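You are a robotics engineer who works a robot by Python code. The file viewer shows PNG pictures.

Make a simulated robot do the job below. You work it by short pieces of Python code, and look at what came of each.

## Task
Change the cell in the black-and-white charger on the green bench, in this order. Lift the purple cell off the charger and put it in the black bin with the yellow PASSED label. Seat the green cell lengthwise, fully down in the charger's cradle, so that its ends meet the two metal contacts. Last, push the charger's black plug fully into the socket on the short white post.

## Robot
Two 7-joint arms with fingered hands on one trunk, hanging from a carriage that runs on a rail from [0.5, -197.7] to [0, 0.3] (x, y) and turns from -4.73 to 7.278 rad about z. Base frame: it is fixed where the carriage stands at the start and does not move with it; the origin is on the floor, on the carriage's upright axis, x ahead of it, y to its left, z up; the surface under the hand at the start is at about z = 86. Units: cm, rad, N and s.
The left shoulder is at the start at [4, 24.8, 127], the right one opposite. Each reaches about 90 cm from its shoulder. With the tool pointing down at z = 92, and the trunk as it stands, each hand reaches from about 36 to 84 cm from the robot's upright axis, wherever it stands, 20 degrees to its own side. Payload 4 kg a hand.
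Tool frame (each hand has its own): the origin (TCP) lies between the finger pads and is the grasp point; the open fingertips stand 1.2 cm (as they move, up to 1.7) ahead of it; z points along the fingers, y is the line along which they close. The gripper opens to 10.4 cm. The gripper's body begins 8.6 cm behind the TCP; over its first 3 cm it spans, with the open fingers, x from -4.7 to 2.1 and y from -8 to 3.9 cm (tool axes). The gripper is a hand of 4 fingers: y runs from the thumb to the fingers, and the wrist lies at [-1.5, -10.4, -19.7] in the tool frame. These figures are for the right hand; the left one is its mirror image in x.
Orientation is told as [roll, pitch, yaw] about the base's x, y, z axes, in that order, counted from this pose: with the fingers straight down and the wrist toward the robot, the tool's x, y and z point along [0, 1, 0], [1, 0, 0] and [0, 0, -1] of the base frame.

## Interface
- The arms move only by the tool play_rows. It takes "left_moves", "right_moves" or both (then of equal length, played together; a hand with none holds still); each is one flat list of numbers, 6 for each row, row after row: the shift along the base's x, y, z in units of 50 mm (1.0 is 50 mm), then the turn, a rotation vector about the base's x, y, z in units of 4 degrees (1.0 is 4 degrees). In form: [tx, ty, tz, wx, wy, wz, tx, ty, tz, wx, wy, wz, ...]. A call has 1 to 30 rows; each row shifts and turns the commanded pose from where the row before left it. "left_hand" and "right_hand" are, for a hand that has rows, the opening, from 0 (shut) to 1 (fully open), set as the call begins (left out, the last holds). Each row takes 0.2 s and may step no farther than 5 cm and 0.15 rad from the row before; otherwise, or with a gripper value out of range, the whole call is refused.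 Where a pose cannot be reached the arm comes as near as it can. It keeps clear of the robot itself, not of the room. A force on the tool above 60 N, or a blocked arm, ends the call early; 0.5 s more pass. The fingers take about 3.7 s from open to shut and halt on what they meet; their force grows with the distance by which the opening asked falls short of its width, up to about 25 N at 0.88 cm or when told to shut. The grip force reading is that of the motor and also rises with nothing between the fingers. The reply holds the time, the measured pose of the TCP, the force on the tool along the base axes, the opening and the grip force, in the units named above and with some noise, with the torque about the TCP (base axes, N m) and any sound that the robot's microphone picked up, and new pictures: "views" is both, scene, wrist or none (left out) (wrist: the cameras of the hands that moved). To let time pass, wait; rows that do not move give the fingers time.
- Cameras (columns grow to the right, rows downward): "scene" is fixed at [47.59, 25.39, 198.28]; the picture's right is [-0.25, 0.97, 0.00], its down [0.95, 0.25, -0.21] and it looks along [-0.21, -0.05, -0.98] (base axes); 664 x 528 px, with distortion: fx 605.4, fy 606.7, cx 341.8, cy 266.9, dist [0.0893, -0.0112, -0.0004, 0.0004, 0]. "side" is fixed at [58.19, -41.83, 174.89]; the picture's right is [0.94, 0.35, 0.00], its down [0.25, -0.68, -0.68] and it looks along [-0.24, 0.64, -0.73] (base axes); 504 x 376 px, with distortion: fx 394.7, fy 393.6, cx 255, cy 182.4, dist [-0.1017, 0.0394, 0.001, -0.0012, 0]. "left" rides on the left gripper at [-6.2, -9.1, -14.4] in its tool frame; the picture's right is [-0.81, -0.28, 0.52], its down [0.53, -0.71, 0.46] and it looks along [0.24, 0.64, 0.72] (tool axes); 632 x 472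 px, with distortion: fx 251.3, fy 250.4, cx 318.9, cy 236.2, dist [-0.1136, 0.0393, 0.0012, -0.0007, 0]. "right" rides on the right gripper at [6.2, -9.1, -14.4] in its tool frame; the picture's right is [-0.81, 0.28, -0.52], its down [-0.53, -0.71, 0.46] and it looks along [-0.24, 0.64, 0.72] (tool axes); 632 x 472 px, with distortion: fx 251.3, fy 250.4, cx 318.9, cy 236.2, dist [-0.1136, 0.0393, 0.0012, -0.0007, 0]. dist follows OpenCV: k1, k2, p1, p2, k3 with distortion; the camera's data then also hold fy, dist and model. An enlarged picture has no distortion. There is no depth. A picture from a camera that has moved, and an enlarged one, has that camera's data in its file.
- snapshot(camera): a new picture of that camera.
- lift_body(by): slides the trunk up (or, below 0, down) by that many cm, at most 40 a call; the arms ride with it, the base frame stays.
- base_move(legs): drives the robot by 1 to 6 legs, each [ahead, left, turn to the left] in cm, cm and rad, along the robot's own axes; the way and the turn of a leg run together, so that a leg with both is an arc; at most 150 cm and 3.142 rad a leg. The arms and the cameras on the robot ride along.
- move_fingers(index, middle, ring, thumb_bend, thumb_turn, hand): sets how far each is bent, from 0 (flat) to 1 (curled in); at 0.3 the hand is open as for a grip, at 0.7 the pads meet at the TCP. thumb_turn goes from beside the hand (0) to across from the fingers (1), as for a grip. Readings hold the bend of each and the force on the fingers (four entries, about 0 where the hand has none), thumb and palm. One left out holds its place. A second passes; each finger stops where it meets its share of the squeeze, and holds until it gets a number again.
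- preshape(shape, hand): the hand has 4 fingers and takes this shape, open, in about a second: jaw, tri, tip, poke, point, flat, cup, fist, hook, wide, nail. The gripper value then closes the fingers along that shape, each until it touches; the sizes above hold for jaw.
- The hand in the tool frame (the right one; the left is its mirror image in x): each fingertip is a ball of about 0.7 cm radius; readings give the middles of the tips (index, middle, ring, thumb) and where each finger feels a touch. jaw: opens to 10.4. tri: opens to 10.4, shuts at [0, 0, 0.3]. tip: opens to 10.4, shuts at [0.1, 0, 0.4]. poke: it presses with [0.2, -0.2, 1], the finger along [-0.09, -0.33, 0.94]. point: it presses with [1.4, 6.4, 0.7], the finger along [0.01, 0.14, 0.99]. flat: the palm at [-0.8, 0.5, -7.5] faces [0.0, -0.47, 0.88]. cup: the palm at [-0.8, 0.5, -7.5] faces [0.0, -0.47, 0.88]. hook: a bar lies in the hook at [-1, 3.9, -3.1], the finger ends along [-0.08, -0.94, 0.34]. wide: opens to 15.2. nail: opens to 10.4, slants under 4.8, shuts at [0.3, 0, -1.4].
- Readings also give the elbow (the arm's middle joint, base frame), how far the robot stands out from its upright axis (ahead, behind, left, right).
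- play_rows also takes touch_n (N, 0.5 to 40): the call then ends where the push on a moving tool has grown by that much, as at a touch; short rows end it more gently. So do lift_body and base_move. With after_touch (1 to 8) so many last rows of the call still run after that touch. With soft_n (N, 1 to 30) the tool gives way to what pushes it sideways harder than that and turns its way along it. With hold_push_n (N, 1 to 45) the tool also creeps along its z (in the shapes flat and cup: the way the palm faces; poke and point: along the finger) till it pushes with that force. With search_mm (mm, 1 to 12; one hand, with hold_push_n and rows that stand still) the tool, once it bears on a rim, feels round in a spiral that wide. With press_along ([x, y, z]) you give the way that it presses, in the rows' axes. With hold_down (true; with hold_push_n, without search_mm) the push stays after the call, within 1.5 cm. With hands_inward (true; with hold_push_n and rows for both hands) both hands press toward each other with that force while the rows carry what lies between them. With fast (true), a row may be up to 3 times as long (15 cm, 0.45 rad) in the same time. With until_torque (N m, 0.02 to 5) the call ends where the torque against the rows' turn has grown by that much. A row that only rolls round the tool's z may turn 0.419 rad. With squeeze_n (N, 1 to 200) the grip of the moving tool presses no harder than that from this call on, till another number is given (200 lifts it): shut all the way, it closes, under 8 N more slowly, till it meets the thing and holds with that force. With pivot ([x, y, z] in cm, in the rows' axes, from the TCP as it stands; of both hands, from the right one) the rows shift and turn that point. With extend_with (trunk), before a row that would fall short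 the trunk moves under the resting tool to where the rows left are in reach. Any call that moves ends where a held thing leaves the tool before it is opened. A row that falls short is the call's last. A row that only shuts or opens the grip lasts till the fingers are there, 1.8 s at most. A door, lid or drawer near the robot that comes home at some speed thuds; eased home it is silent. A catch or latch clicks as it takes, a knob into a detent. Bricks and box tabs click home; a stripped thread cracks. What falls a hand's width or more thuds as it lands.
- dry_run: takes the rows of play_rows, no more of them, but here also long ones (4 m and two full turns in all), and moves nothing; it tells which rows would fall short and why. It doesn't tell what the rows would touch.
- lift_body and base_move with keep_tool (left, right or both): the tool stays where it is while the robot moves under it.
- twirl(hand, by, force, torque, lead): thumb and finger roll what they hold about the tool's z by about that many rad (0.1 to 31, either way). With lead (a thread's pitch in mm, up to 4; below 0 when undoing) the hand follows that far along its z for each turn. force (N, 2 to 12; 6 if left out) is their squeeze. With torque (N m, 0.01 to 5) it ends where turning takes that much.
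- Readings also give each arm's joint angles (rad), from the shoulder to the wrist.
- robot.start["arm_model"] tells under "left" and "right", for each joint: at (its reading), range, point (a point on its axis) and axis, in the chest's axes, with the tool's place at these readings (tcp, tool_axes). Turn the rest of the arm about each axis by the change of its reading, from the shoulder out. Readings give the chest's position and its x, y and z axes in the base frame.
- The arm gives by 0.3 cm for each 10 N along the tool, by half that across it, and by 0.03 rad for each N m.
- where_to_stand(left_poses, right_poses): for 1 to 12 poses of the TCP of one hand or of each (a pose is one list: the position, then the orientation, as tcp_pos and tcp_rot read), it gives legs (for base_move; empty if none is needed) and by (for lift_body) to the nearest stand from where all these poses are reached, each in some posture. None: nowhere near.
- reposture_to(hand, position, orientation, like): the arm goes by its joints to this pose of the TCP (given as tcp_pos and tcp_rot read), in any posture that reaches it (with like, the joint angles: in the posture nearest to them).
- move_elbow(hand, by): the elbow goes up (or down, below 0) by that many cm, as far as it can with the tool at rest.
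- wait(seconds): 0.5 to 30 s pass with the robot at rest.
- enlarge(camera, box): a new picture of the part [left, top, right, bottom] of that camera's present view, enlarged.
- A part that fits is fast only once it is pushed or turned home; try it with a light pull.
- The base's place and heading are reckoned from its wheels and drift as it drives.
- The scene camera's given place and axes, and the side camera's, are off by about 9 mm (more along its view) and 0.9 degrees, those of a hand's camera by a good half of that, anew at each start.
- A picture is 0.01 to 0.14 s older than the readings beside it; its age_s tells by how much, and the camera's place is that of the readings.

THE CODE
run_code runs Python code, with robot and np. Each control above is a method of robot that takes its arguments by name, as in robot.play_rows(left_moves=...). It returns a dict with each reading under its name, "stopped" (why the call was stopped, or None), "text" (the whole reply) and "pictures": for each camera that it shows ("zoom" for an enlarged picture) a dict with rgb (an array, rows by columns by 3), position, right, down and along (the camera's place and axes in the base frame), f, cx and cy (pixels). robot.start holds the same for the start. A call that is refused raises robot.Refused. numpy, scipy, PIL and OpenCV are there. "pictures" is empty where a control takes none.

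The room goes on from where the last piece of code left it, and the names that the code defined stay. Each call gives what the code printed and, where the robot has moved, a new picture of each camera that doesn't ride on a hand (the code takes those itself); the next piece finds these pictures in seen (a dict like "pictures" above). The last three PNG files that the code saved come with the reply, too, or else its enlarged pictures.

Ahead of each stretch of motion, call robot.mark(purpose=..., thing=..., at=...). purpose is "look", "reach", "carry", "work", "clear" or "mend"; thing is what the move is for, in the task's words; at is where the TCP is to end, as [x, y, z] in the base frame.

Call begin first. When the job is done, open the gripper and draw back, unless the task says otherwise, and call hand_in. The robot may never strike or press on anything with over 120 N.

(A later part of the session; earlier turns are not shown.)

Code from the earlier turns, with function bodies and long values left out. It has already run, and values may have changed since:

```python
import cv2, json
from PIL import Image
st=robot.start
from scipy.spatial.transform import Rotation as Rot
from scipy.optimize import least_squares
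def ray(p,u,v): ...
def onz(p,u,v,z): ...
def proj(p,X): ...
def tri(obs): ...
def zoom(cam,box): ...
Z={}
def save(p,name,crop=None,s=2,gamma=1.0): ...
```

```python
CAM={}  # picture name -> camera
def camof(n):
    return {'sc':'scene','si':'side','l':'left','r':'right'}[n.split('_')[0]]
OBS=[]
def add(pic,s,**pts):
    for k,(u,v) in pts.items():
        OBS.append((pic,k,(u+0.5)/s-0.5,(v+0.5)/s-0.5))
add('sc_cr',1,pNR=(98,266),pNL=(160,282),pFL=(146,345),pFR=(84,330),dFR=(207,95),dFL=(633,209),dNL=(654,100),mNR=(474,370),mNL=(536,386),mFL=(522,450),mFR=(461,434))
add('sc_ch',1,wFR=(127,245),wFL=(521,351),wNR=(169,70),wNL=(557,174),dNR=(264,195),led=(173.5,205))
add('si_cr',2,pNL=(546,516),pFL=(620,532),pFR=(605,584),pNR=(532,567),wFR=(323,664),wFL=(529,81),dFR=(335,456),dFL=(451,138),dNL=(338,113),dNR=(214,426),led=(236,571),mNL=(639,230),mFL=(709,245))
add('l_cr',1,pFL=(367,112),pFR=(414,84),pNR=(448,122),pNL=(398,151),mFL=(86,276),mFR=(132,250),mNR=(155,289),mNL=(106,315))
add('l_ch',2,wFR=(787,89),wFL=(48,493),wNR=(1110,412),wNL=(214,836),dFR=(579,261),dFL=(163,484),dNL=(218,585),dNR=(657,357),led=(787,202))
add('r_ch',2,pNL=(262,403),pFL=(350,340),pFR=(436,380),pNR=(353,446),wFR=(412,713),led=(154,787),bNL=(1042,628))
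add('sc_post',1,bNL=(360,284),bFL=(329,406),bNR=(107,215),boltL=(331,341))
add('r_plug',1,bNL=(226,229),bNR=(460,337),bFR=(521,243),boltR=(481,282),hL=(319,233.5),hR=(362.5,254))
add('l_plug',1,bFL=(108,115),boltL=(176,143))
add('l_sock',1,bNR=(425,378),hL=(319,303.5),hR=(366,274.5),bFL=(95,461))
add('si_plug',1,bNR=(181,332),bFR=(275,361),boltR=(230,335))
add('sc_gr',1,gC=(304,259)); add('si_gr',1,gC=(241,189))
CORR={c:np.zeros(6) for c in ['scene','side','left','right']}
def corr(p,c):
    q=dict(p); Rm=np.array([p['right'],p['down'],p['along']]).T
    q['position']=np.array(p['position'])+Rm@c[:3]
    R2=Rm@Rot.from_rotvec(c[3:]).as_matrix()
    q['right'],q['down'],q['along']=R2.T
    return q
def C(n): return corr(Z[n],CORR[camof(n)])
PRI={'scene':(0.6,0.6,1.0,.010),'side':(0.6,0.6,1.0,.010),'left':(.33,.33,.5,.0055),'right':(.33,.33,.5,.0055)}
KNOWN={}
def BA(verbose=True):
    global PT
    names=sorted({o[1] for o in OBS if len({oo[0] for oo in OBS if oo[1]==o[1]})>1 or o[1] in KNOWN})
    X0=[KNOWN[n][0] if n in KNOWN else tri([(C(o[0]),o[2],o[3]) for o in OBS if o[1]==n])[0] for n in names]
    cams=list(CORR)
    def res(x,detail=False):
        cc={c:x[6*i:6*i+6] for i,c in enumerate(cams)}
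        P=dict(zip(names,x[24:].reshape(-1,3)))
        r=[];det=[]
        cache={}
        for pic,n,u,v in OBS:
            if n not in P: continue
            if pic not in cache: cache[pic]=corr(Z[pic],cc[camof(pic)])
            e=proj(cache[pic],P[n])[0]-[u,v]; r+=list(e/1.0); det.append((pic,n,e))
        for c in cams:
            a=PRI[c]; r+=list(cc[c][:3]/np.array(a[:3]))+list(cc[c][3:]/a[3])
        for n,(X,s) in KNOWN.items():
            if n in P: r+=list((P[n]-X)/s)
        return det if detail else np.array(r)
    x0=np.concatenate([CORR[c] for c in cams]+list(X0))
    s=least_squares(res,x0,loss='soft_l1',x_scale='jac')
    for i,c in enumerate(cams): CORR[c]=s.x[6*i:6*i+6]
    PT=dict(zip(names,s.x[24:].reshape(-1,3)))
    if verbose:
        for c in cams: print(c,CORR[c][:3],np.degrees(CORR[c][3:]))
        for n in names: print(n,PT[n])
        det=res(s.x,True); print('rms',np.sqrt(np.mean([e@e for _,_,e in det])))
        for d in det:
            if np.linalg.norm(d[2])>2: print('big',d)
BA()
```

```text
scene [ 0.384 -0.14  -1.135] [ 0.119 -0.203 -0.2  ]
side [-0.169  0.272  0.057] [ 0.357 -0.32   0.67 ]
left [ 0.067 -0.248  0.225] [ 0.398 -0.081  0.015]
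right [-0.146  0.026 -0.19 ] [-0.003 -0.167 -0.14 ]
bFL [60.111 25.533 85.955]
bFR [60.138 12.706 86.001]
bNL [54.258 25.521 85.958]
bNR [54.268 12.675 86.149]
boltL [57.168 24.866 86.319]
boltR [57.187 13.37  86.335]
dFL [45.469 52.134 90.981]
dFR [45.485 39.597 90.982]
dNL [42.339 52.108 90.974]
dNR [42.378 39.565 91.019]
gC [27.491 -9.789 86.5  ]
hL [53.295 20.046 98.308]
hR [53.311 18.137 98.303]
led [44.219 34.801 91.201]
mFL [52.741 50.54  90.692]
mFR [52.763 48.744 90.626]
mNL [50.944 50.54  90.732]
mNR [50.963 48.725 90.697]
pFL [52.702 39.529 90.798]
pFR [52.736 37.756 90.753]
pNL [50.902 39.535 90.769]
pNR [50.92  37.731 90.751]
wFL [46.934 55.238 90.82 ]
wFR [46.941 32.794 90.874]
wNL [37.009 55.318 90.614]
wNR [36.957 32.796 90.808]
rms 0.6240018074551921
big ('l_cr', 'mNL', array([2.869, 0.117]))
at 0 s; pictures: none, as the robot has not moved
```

```python
def T(*obs):
    X,e=tri([(C(n),u,v) for n,u,v in obs]); return X,np.round(e,2)
for c in ['scene','side','left','right']:
    Z[{'scene':'sc','side':'si','left':'l','right':'r'}[c]+'_full']=st['pictures'][c]
print('purple centre',T(('sc_cr',350,184),('si_cr',216,167),('l_cr',342,311)))
print('purple ends',onz(C('sc_cr'),373,71,91.8),onz(C('sc_cr'),327,297,91.7))
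print('purple near end',T(('sc_cr',373,71),('l_cr',398,391)))
print('purple width',onz(C('sc_cr'),317,177,91.8),onz(C('sc_cr'),383,190,91.8))
print('green ends',onz(C('sc_gr'),206,243,86.6),onz(C('sc_gr'),399,275,86.6))
print('green ends side',onz(C('si_gr'),212,260,86.6),onz(C('si_gr'),270,122,86.6))
print('green width',onz(C('sc_gr'),308,229,86.6),onz(C('sc_gr'),299,289,86.6))
# rails
print('near rail R-end near top corner',T(('sc_cr',184,262),('r_ch',185/2,411/2),('si_cr',524/2,477/2)))
print('far rail R-end far top corner',T(('sc_cr',160,380),('r_ch',347/2,290/2),('si_cr',659/2,507/2)))
for uv in [(184,262),(180,281),(461,337),(457,357),(164,360),(160,380),(439,437),(435,456)]: print(uv,onz(C('sc_cr'),*uv,91.6))
print('+contact top',T(('sc_cr',197,305),('si_cr',574/2,452/2),('r_ch',193/2,337/2)),T(('sc_cr',187,349),('si_cr',623/2,461/2),('r_ch',254/2,293/2)))
# bin
print('bin',T(('sc_full',391,325),('si_full',657/2.5,451/2.5),('l_full',1140/2,613/2)),T(('sc_full',502,339),('si_full',686/2.5,353/2.5),('l_full',906/2,757/2)),T(('sc_full',404,258),('si_full',557/2.5,436/2.5)),T(('sc_full',509,274),('si_full',600/2.5,340/2.5)))
print('knob',T(('sc_ch',367,168),('si_cr',165/2,222/2),('l_ch',533/2,530/2)))
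print('power',T(('sc_ch',498,218),('l_ch',236/2,630/2)))
print('post top',T(('sc_post',190,337),('r_plug',398,126),('l_sock',283,145)))
print('plug top',T(('sc_post',388,212),('r_plug2',581/2,402/2),('l_plug2',592/2,372/2)))
Z['sc_plug']=zoom('scene',[305,372,395,444])
Z['sc_bin']=zoom('scene',[380,240,520,352])
save(Z['sc_plug'],'a.png',gamma=0.6,s=2)
save(Z['sc_cr'],'b.png',gamma=0.6,s=3,crop=[130,230,500,480])
save(Z['l_cr'],'c.png',gamma=0.6,s=3,crop=[100,70,440,320])
```

```text
purple centre (array([46.819, 44.046, 91.479]), array([0.05, 0.05, 0.09]))
purple ends [43.633 43.954 91.8  ] [50.062 44.074 91.7  ]
purple near end (array([43.638, 43.999, 91.656]), array([0.02, 0.02]))
purple width [46.919 43.054 91.8  ] [46.788 44.951 91.8  ]
green ends [ 27.816 -12.969  86.6  ] [27.244 -6.636 86.6  ]
green ends side [ 27.796 -12.888  86.6  ] [27.325 -6.785 86.6  ]
green width [26.535 -9.934 86.6  ] [28.505 -9.603 86.6  ]
near rail R-end near top corner (array([50.153, 39.988, 91.424]), array([0.03, 0.03, 0.01]))
far rail R-end far top corner (array([53.48 , 40.062, 91.428]), array([0.01, 0.02, 0.02]))
(184, 262) [50.169 39.951 91.6  ]
(180, 281) [50.705 39.96  91.6  ]
(461, 337) [50.158 47.997 91.6  ]
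(457, 357) [50.718 48.003 91.6  ]
(164, 360) [52.916 40.016 91.6  ]
(160, 380) [53.472 40.031 91.6  ]
(439, 437) [52.959 47.975 91.6  ]
(435, 456) [53.487 47.975 91.6  ]
+contact top (array([51.224, 40.545, 92.239]), array([0.06, 0.09, 0.15])) (array([52.433, 40.525, 92.341]), array([0.05, 0.09, 0.13]))
bin (array([32.52 , 30.948, 93.579]), array([0.6 , 0.35, 0.6 ])) (array([30.176, 49.589, 92.871]), array([0.19, 0.04, 0.16])) (array([20.731, 29.936, 93.431]), array([0.09, 0.09])) (array([18.597, 48.766, 92.495]), array([0.1, 0.1]))
knob (array([39.584, 44.527, 92.749]), array([0.01, 0.02, 0.03]))
power (array([40.423, 51.926, 93.317]), array([0.01, 0.01]))
post top (array([ 56.843,  19.371, 104.071]), array([0.14, 0.09, 0.19]))
plug top (array([50.485, 25.945, 90.25 ]), array([0.02, 0.03, 0.02]))
at 0 s; pictures: a.png, b.png, c.png
```

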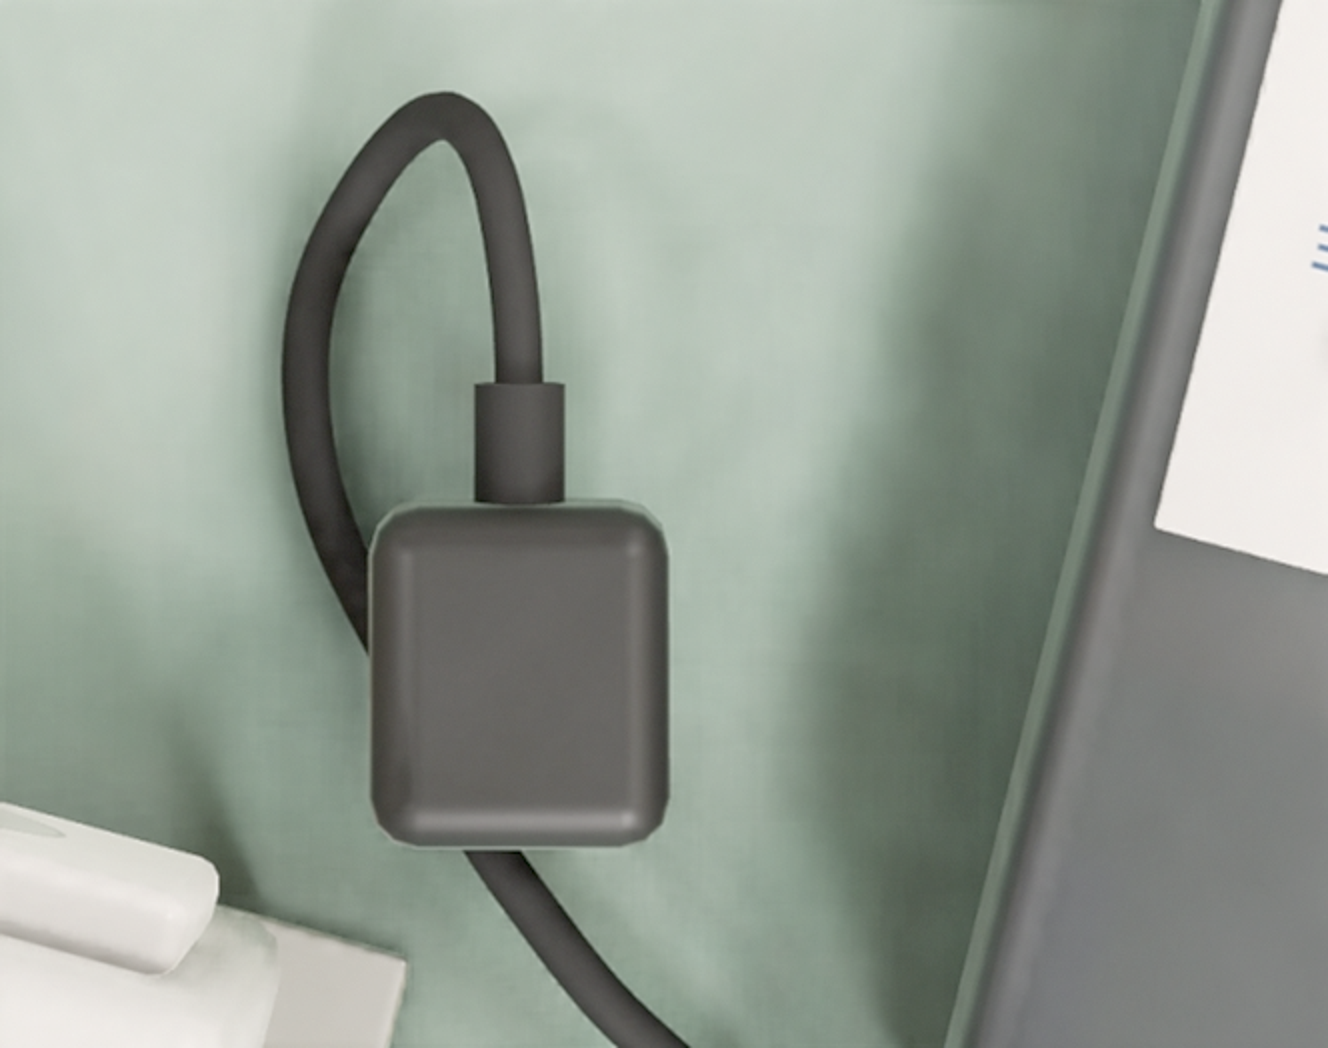

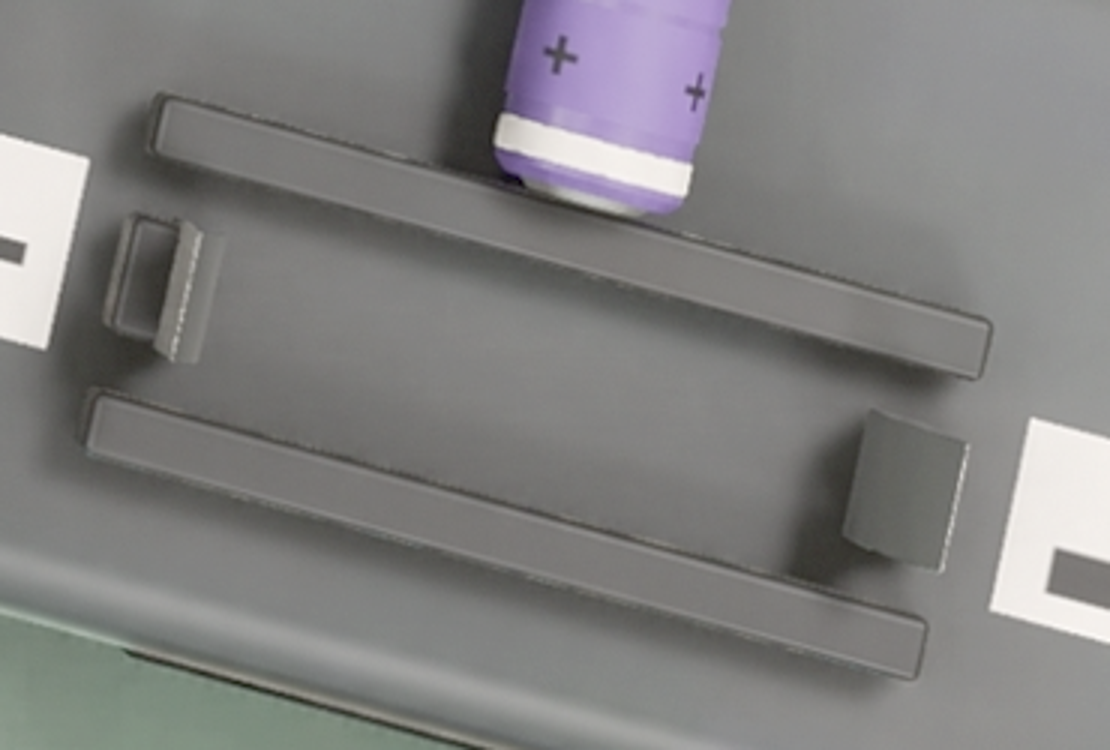

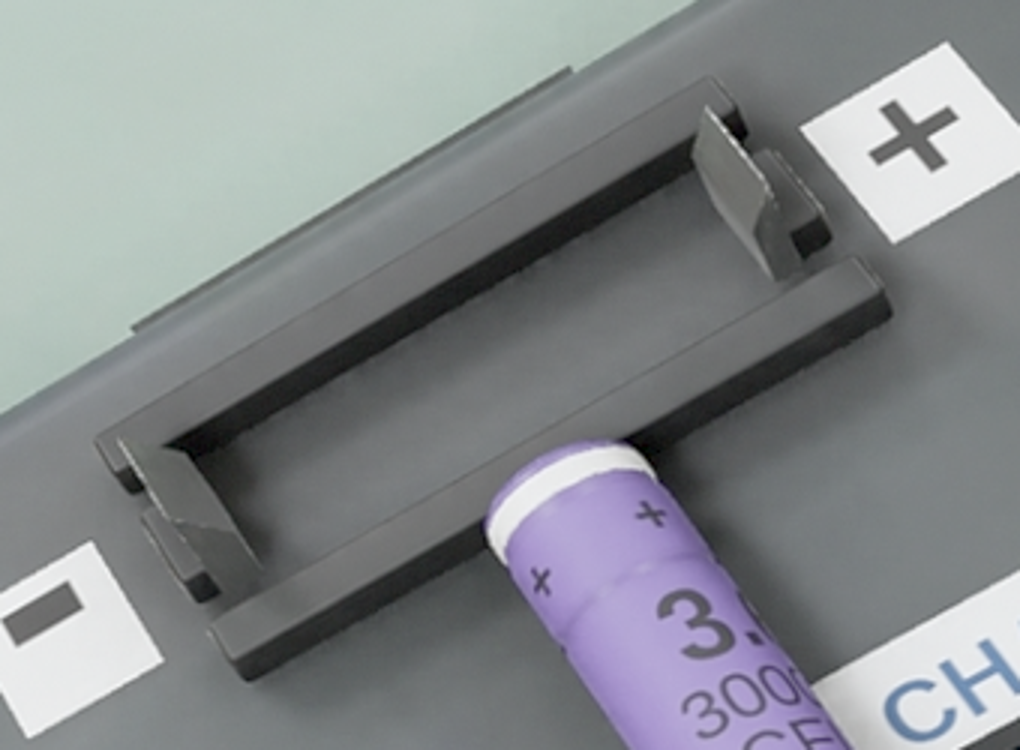

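```python
R0=np.array([[0,1,0],[1,0,0],[0,0,-1.]]).T
def Rrpy(r): return Rot.from_euler('xyz',r).as_matrix()@R0
def rpy(R): return Rot.from_matrix(R@R0.T).as_euler('xyz')
d=np.radians
print('pink',onz(C('sc_full'),300,301,86.6),onz(C('sc_full'),330,312,86.6))
print('orange',T(('sc_full',190,310),('si_full',590/2.5,753/2.5),('r_full',476/2,880/2)), onz(C('sc_full'),140,480,93))
for z in [86,120,140,150]: print('shelf edge',z,onz(C('si_full'),1000/2.5,250/2.5,z),onz(C('si_full'),890/2.5,900/2.5,z),onz(C('sc_full'),5,524,z))
P_purple=[46.6,44.0,92.2,0,0,d(-89)]
P_bin=[25.5,40,88,0,0,d(-60)]
P_green=[27.5,-9.8,87.1,0,0,d(5)]
P_cr=[51.8,44,92.5,0,0,0]
for nm,kw in [('L purple',dict(left_poses=[P_purple,P_bin])),('L green',dict(left_poses=[P_green,P_cr])),('L all',dict(left_poses=[P_purple,P_bin,P_green,P_cr])),('R green',dict(right_poses=[P_green])),('R green cr',dict(right_poses=[P_green,P_cr]))]:
    try: print(nm,robot.where_to_stand(**kw)['text'])
    except Exception as e: print(nm,e)
Z['sc_rh']=zoom('scene',[20,200,340,480])
Z['si_rh']=zoom('side',[200,0,420,190])
Z['sc_lh']=zoom('scene',[480,200,664,450])
```

```text
pink [31.972 13.191 86.6  ] [32.542 19.197 86.6  ]
orange (array([39.463, -4.647, 91.454]), array([0.32, 0.65, 0.96])) [68.028 -3.412 93.   ]
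shelf edge 86 [66.626 97.614 86.   ] [67.754 -6.715 86.   ] [ 81.239 -24.825  86.   ]
shelf edge 120 [ 63.352  44.061 120.   ] [ 64.047 -20.26  120.   ] [ 71.154  -9.652 120.   ]
shelf edge 140 [ 61.425  12.559 140.   ] [ 61.866 -28.228 140.   ] [ 65.221  -0.728 140.   ]
shelf edge 150 [ 60.462  -3.192 150.   ] [ 60.776 -32.212 150.   ] [ 62.255   3.735 150.   ]
L purple legs: []
by: 0.0
L green legs: []
by: 0.0
L all legs: []
by: 0.0
R green legs: []
by: 0.0
R green cr legs: [[0.0, 0.0, 1.571]]
by: 0.0
at 0 s; pictures: scene, side, 029_zoom.png, 030_zoom.png, 031_zoom.png
```

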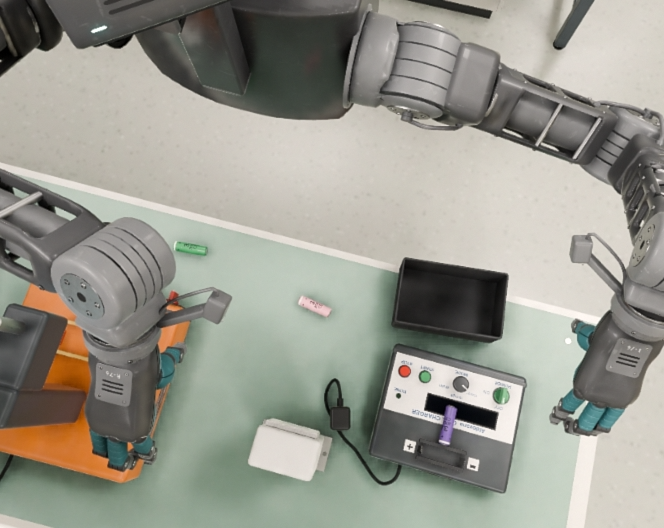

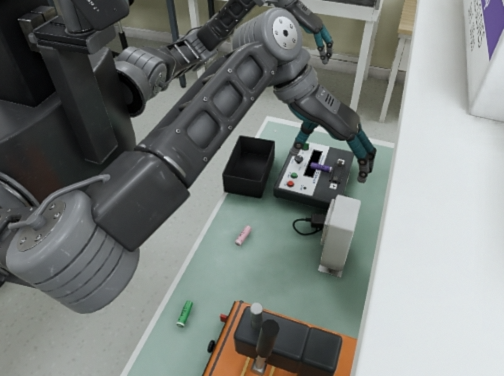

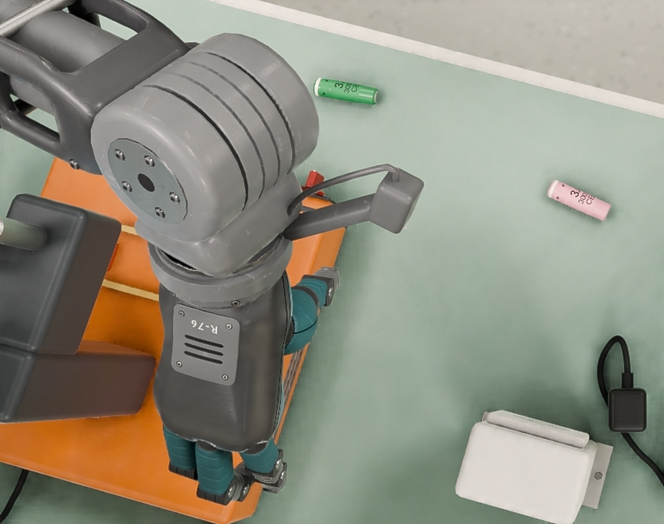

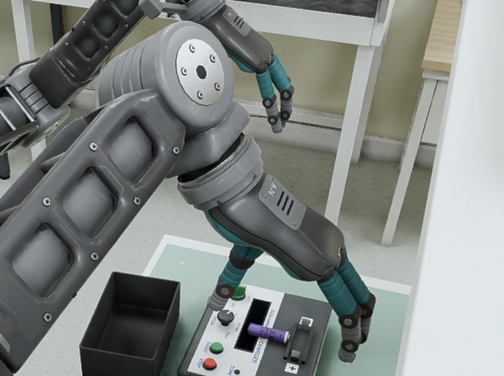

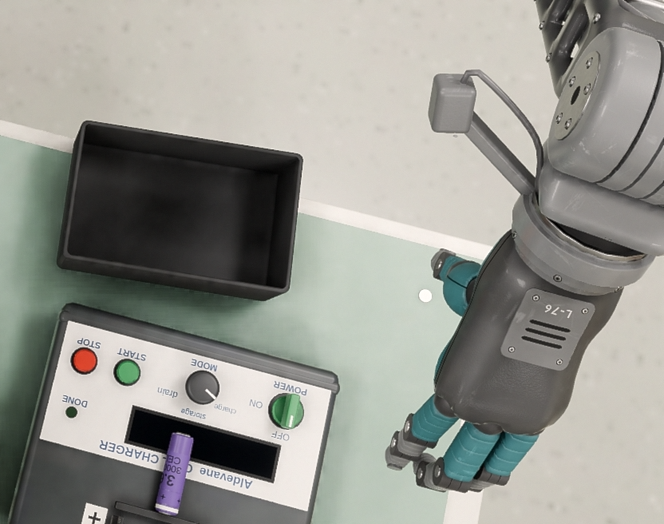

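```python
from scipy.spatial.transform import Slerp
from scipy.ndimage import gaussian_filter1d
CMD={h:[np.array(st[h+'_tcp_pos'],float),Rrpy([0,0,0])] for h in ['left','right']}
LAST=st
def path(p0,Ra,wps,v=3.5,w=0.11,rnd=2.0,nmin=3):
    """smooth rows through waypoints [(pos,R)], corners rounded, eased ends"""
    P=[np.array(p0,float)];Rs=[Ra]
    for p,R in wps:
        P.append(np.array(p,float));Rs.append(Rs[-1] if R is None else R)
    cost=[max(np.linalg.norm(P[i+1]-P[i])/v,Rot.from_matrix(Rs[i+1]@Rs[i].T).magnitude()/w,1e-3) for i in range(len(P)-1)]
    s=np.concatenate([[0],np.cumsum(cost)]);L=s[-1]
    N=600;ss=np.linspace(0,L,N)
    PP=np.stack([np.interp(ss,s,np.array(P)[:,k]) for k in range(3)],1)
    Q=Slerp(s,Rot.from_matrix(np.array(Rs)))(ss).as_quat()
    for i in range(1,N):
        if Q[i]@Q[i-1]<0:Q[i]*=-1
    if len(P)>2 and rnd>0:
        sg=min(rnd/v/L*N,N/8)
        def sm(A):
            E=np.concatenate([2*A[0]-A[:0:-1],A,2*A[-1]-A[-2::-1]]);return gaussian_filter1d(E,sg,axis=0)[N-1:2*N-1]
        PP=sm(PP);Q=sm(Q)
    n=max(nmin,int(np.ceil(L+2)))
    sp=np.array([min(1,(i+1)/3,(n-i)/3) for i in range(n)]);t=np.concatenate([[0],np.cumsum(sp)])/sp.sum()*L
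    Pn=np.stack([np.interp(t,ss,PP[:,k]) for k in range(3)],1)
    Rn=Rot.from_quat(np.stack([np.interp(t,ss,Q[:,k]) for k in range(4)],1))
    rows=[]
    for i in range(n):
        rows.append(list((Pn[i+1]-Pn[i])/5)+list(np.degrees((Rn[i+1]*Rn[i].inv()).as_rotvec())/4))
    return np.array(rows),Pn,Rn
def flat(r): return [float(x) for x in np.array(r).ravel()]
def show(r,h):
    print('t',r['clock'],'stopped:',r['stopped'])
    for k in ['tcp_pos','tcp_rot','contact_force','torque','grip_width','grip_force','finger forces','fingertips','joint angles','elbow']:
        print(' ',k,r.get(h+'_'+k))
    for l in r['text'].split('\n'):
        if not l.startswith(('left_','right_','clock','trunk travel','robot x','stands out','chest axes')) or (l.startswith(h) and ('touch' in l or 'mean' in l)): print(' |',l)
def sync(h,r): CMD[h]=[np.array(r[h+'_tcp_pos'],float),Rrpy(r[h+'_tcp_rot'])]
def play(h,rows,hand=None,quiet=False,**kw):
    global LAST
    rows=np.array(rows,float).reshape(-1,6)
    a={h+'_moves':flat(rows)}
    if hand is not None:a[h+'_hand']=hand
    r=robot.play_rows(**a,**kw);LAST=r
    for row in rows:
        CMD[h][0]=CMD[h][0]+row[:3]*5;CMD[h][1]=Rot.from_rotvec(np.radians(row[3:]*4)).as_matrix()@CMD[h][1]
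    if r['stopped'] or 'hold_push_n' in kw or 'soft_n' in kw: sync(h,r)
    if not quiet: show(r,h)
    return r
def go(h,wps,hand=None,v=3.5,w=0.11,rnd=2.0,nmin=3,quiet=False,**kw):
    rows,_,_=path(*CMD[h],wps,v,w,rnd,nmin)
    assert len(rows)<=30,len(rows)
    return play(h,rows,hand,quiet,**kw)
def dry(h,wps,start=None):
    p,R=start or CMD[h];rows=[]
    for q,S in wps:
        S=R if S is None else S
        rows.append(list((np.array(q)-p)/5)+list(np.degrees(Rot.from_matrix(S@R.T).as_rotvec())/4));p,R=np.array(q,float),S
    r=robot.dry_run(**{h+'_moves':flat(rows)});print(r['text']);return r
def Y(a): return Rrpy([0,0,d(a)])
r=dry('left',[([46.5,44,100],Y(-89)),([46.5,44,92.4],None),([46.5,44,99],None),([24.2,40,99],Y(-70)),([24.2,40,88],None),([24.2,40,100],None),([31,15,100],Y(-20)),([27.5,-9.8,95],Y(5)),([27.5,-9.8,87.2],None),([30,-5,99],None),([40,30,101],Y(0)),([51.8,44,98],None),([51.8,44,92.5],None)])
print(r.keys())
```

```text
left hand would fall short: row 7, 8, 9, 10, 11 (row 7: joint 4 at its end (1 is at the shoulder); short by 19.6 cm and 0.646 rad; another posture of the arm reaches the last pose; with extend_with the robot looks for a place from which the rows are in reach)
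left fingertips at the last pose, as now bent (base frame): [[57.6, 43.5, 92.2], [57.7, 45.2, 92.1], [57.8, 46.9, 92.5], [45.9, 44.1, 92.3]]
dict_keys(['stopped', 'text', 'left hand would fall short', 'left fingertips at the last pose, as now bent (base frame)', 'pictures'])
at 0 s; pictures: scene, side
```

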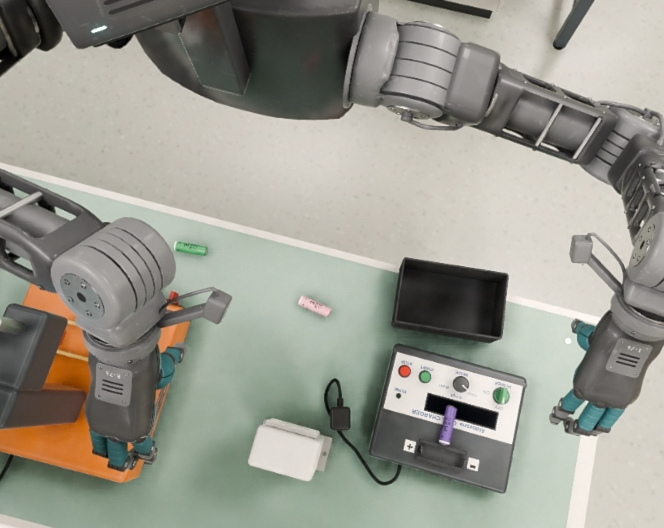

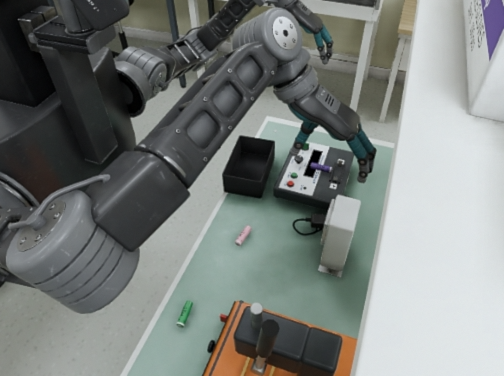

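```python
r=dry('left',[([46.5,44,100],Y(-89)),([46.5,44,92.4],None),([46.5,44,99],None),([24.2,40,98],Y(-70)),([24.2,40,88],None),([24.5,40,97],None),([38,22,97],Y(-50)),([34,0,95],Y(-15)),([27.5,-9.8,92],Y(5)),([27.5,-9.8,87.2],None),([28,-9,92],None),([38,5,96],Y(0)),([44,28,98],Y(0)),([51.8,44,97],None),([51.8,44,92.5],None)])
Rr=Rrpy(st['right_tcp_rot']);pr=np.array(st['right_tcp_pos'])
tool=lambda X:Rr.T@(X-pr)
X,e=T(('sc_rh',146,182),('si_rh',202,72));print('cap',tool(X),e)
X,e=T(('sc_rh',205,345),('si_rh',283,203));print('plate',tool(X),e)
Z['si_rh2']=zoom('side',[255,55,405,195])
Z['sc_rh2']=zoom('scene',[40,300,240,480])
Z['r_self']=zoom('right',[310,160,560,400])
save(Z['si_rh2'],'a.png',s=2,gamma=.7);save(Z['sc_rh2'],'b.png',s=2,gamma=.7);save(Z['r_self'],'c.png',s=2,gamma=.7)
```

```text
every row is in reach
left fingertips at the last pose, as now bent (base frame): [[57.6, 43.5, 92.2], [57.7, 45.2, 92.1], [57.8, 46.9, 92.5], [45.9, 44.1, 92.3]]
cap [ -2.988  -7.294 -21.642] [0.07 0.07]
plate [ -1.84   -0.939 -12.101] [0.04 0.04]
at 0 s; pictures: scene, side, a.png, b.png, c.png
```

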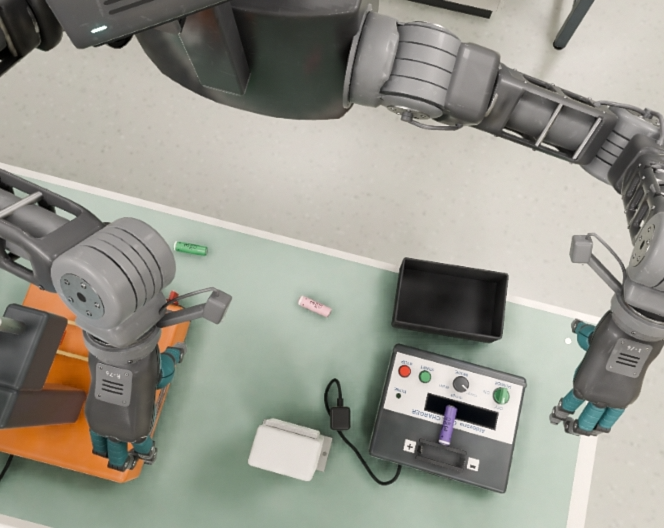

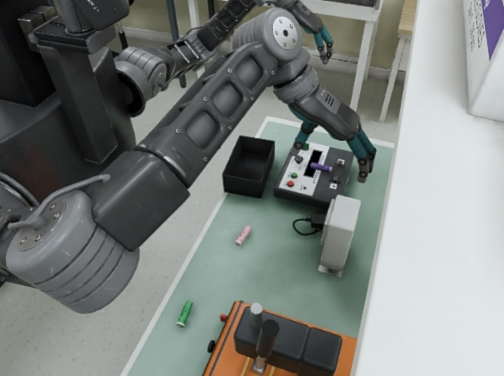

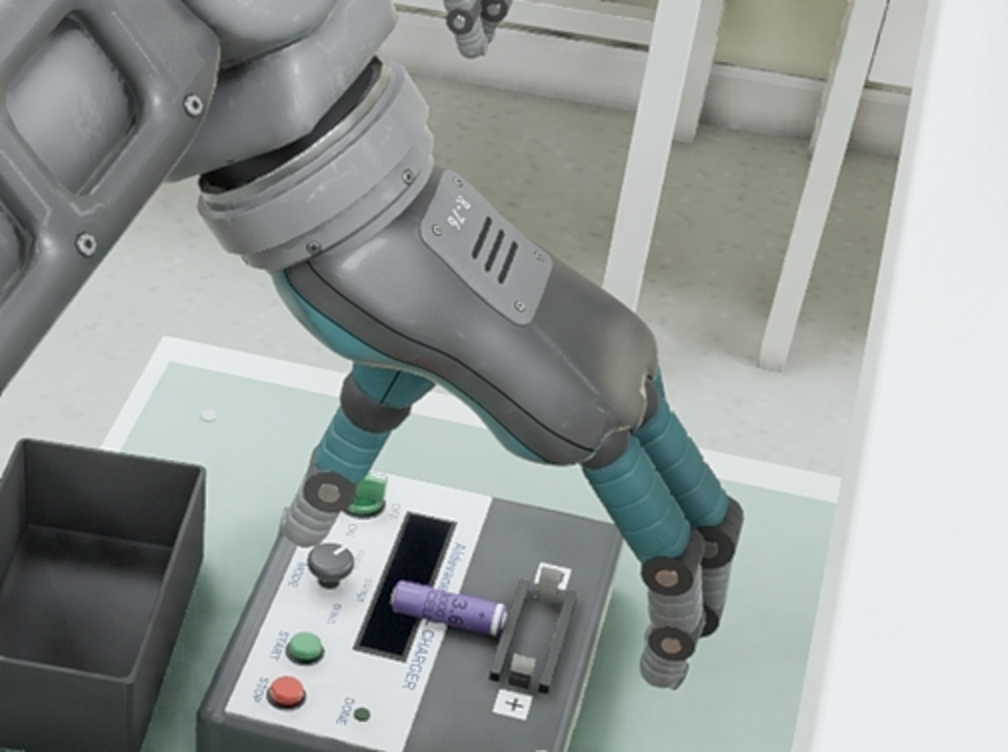

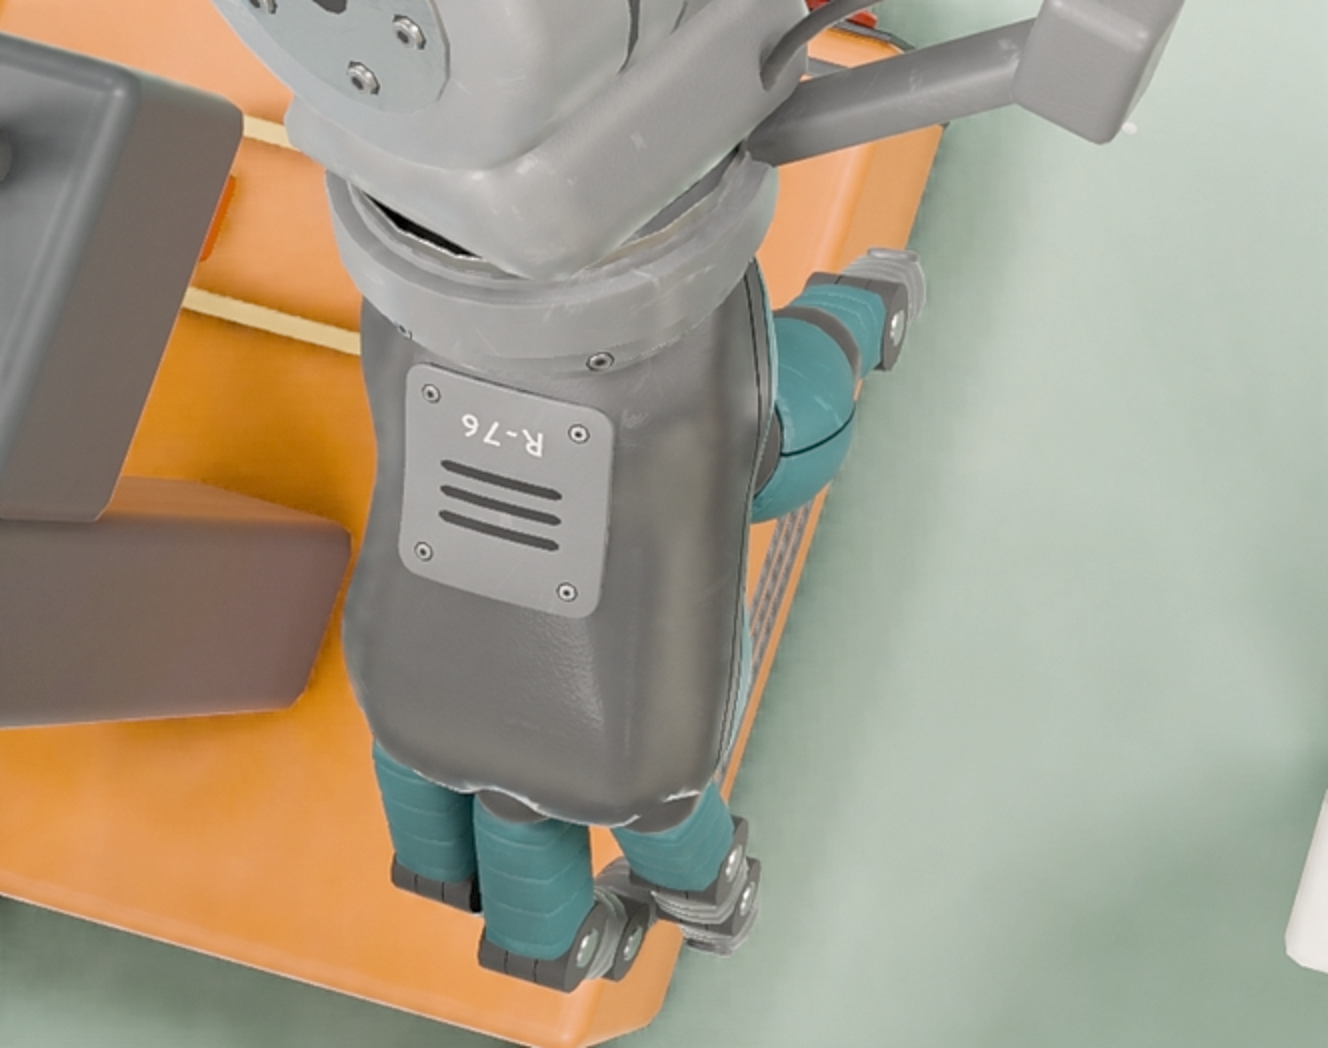

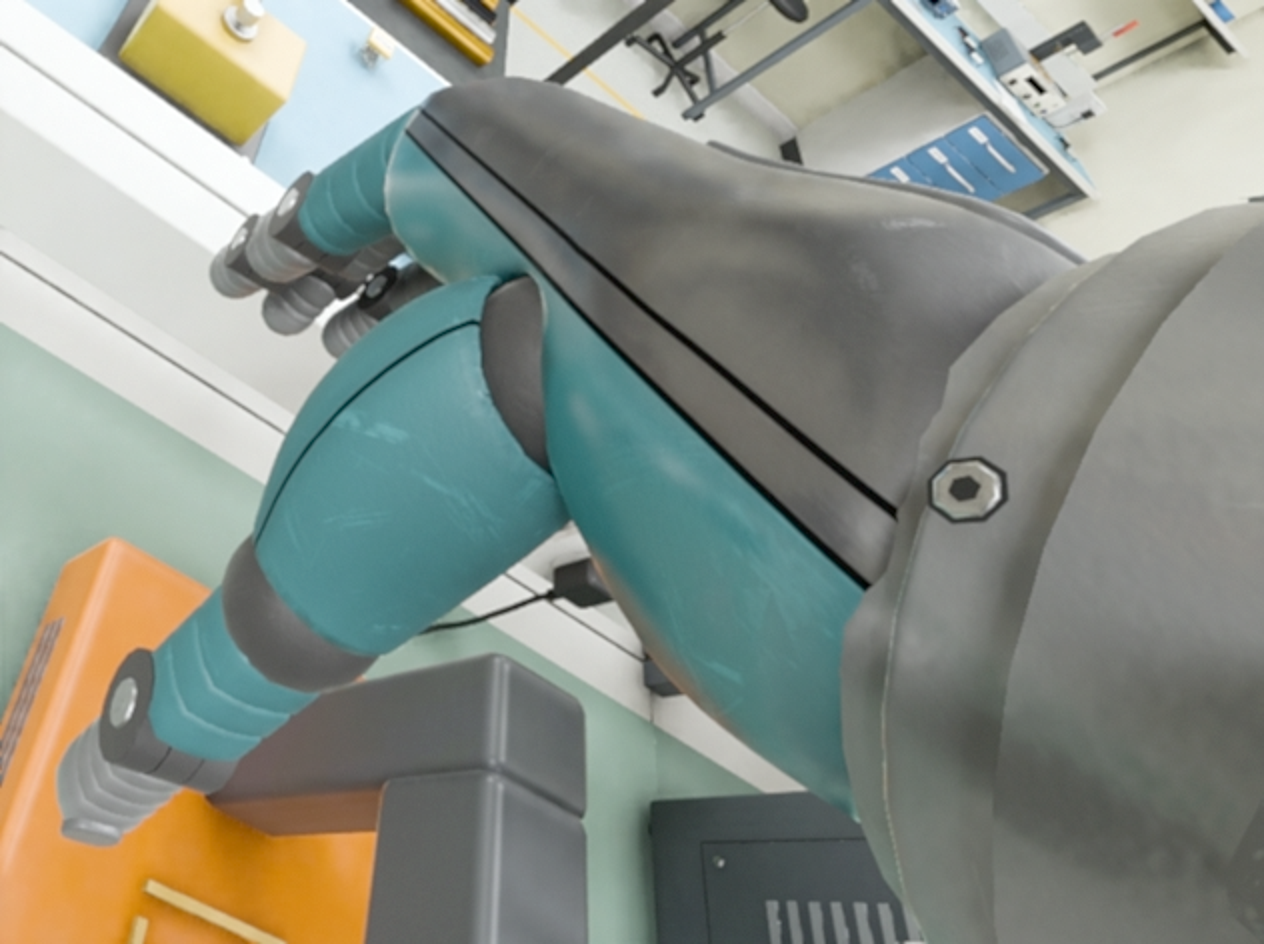

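```python
robot.mark(purpose='reach',thing='purple cell',at=[46.6,44.0,92.5])
r=robot.preshape(shape='tri',hand='left');show(r,'left')
r=go('left',[([46.6,44.0,98.5],Y(-89))],hand=0.4,v=3.5,w=0.12)
Z['l_p1full']=robot.snapshot(camera='left')['pictures']['left']
save(Z['l_p1full'],'a.png',s=2)
Z['sc_p1']=zoom('scene',[370,330,560,490]);save(Z['sc_p1'],'b.png',s=1.5)
Z['si_p1']=zoom('side',[270,90,390,200]);save(Z['si_p1'],'c.png',s=2)
```

```text
t 0.9 stopped: None
  tcp_pos [36.57, 52.03, 123.3]
  tcp_rot [0.0, 0.0, -0.002]
  contact_force [-0.4, -0.3, -2.0]
  torque [-0.02, 0.03, 0.0]
  grip_width 10.2
  grip_force 0.1
  finger forces [0.1, 0.1, 0.0, 0.1, 0.0, 0.0]
  fingertips [[-0.86, 5.77, 0.3], [0.92, 5.9, 0.4], [2.53, -0.76, -5.1], [0.03, -5.87, 0.24]]
  joint angles [-0.307, 1.175, 1.091, 2.077, 1.419, -1.766, 0.15]
  elbow [2.45, 56.09, 117.24]
 | chest position: [-0.04, -0.09, 127.05]
t 4.5 stopped: None
  tcp_pos [46.64, 44.15, 98.5]
  tcp_rot [-0.001, 0.002, -1.554]
  contact_force [0.9, 1.4, 0.2]
  torque [0.0, -0.06, -0.02]
  grip_width 4.02
  grip_force 0.0
  finger forces [0.1, 0.1, 0.1, 0.1, 0.1, 0.1]
  fingertips [[-0.92, 2.72, 0.49], [0.75, 2.75, 0.36], [2.45, -0.79, -5.57], [-0.01, -2.91, 0.33]]
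  joint angles [0.44, 1.136, -0.316, 1.496, 1.808, -1.621, -1.435]
  elbow [12.7, 53.55, 114.89]
 | left joints allow a turn about the tool's z of: [1.745, -4.189]
 | chest position: [-0.06, -0.07, 127.07]
at 4 s; pictures: scene, side, a.png, b.png, c.png
```

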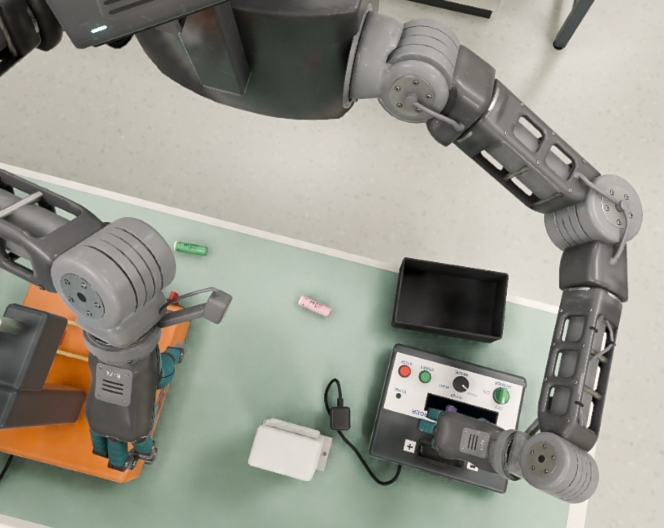

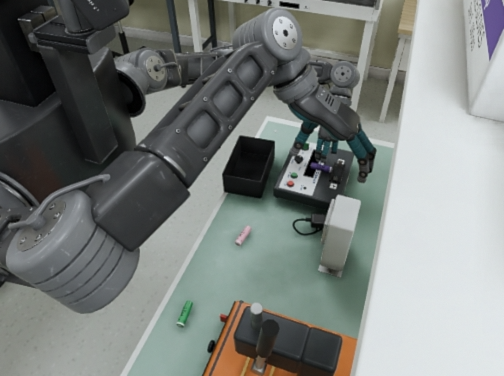

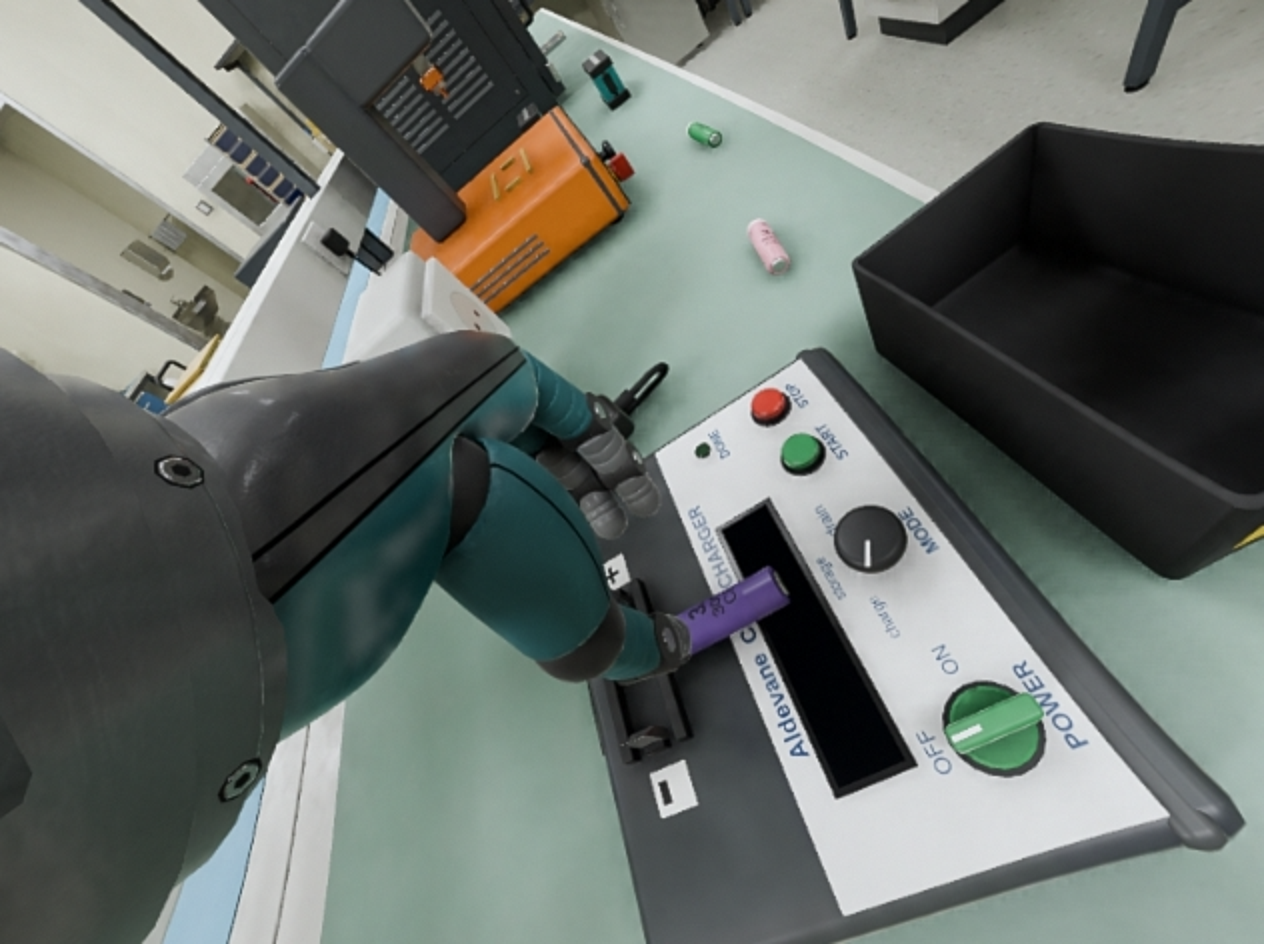

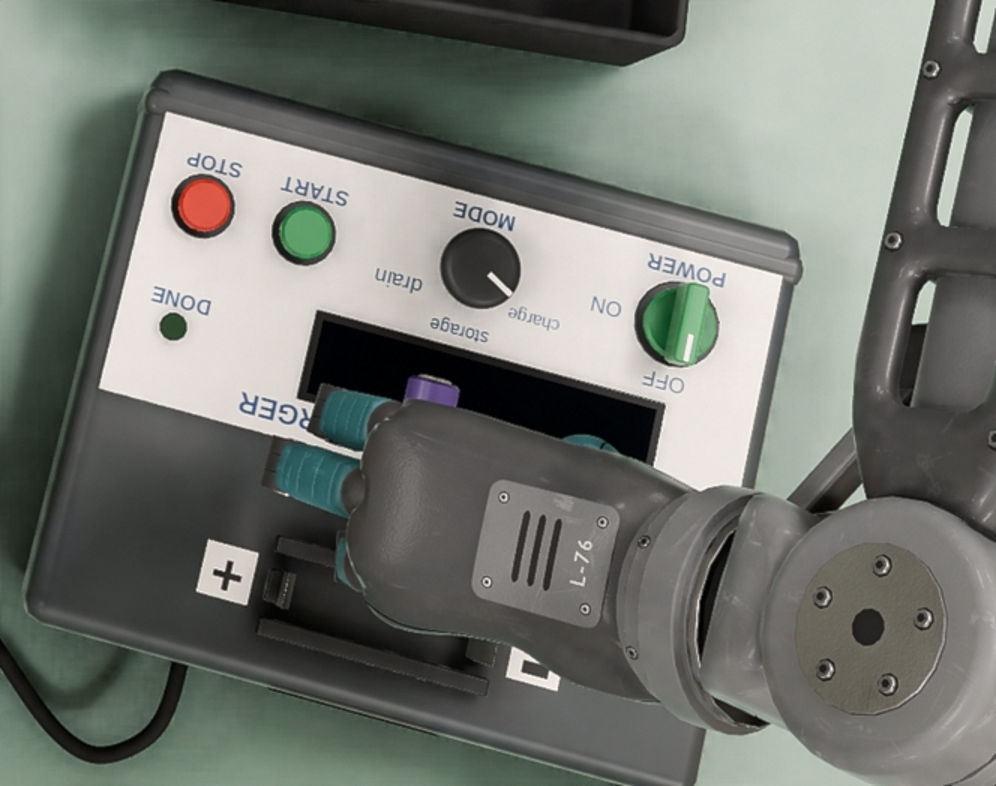

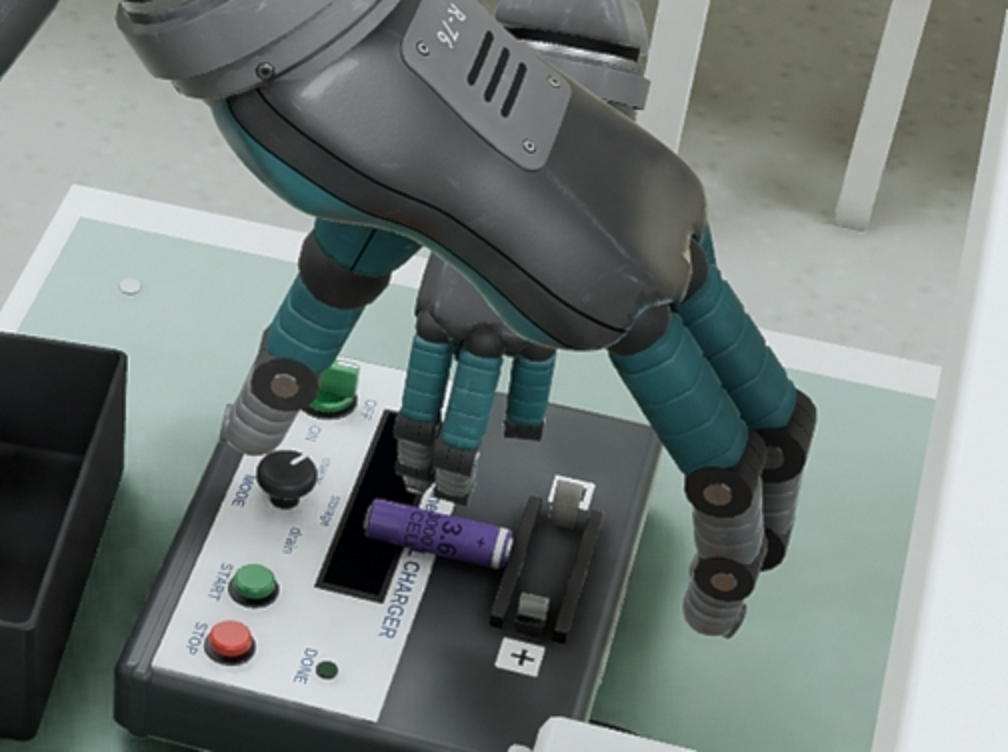

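```python
Z['l_p1']=zoom('left',[290,170,632,470])
def autoadd(pic,names,win=6,draw='a.png',s=2,commit=True):
    p=C(pic);g=cv2.cvtColor(Z[pic]['rgb'],cv2.COLOR_RGB2GRAY)
    im=cv2.resize(Z[pic]['rgb'],None,fx=s,fy=s,interpolation=cv2.INTER_CUBIC)
    out={}
    for n in names:
        uv=proj(p,PT[n])[0]
        if not(win+2<uv[0]<g.shape[1]-win-2 and win+2<uv[1]<g.shape[0]-win-2):continue
        c=np.array([[uv]],np.float32)
        for w_ in (win,3):
            c=cv2.cornerSubPix(g,c,(w_,w_),(-1,-1),(3,40,0.01))
        c=c[0,0];out[n]=c
        print(n,uv,c-uv)
        cv2.circle(im,tuple(int(round((x+.5)*s-.5)) for x in uv),3,(255,0,0),1);cv2.circle(im,tuple(int(round((x+.5)*s-.5)) for x in c),3,(0,255,0),1)
        if commit:OBS.append((pic,n,float(c[0]),float(c[1])))
    if draw:Image.fromarray(im).save(draw)
    return out
o=autoadd('l_p1',['dFR','dFL','dNL','dNR','wFR','wFL','wNR','wNL','mFL','mFR','mNL','mNR','pNR'],commit=False,win=8)
Z['l_lab']=zoom('left',[560,230,632,300]);save(Z['l_lab'],'b.png',s=1)
```

```text
dFR [174.852 152.073] [0.366 1.551]
dFL [265.581 360.883] [-0.432 -2.122]
dNL [327.229 336.683] [-0.066 -0.722]
dNR [213.042 129.186] [-1.317 -0.039]
wFR [132.446  95.891] [ 6.394 -5.768]
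wFL [272.035 455.084] [0. 0.]
wNR [239.043  27.701] [-0.  0.]
wNL [517.42  382.026] [-5.353 -0.126]
mFL [135.447 372.032] [ 0.277 -0.733]
mFR [127.378 336.302] [-0.  0.]
mNL [161.777 361.093] [-2.393 -0.041]
mNR [151.725 324.789] [-1.06  -0.989]
pNR [108.688 168.128] [-0.115 -1.371]
at 4 s; pictures: a.png, b.png
```

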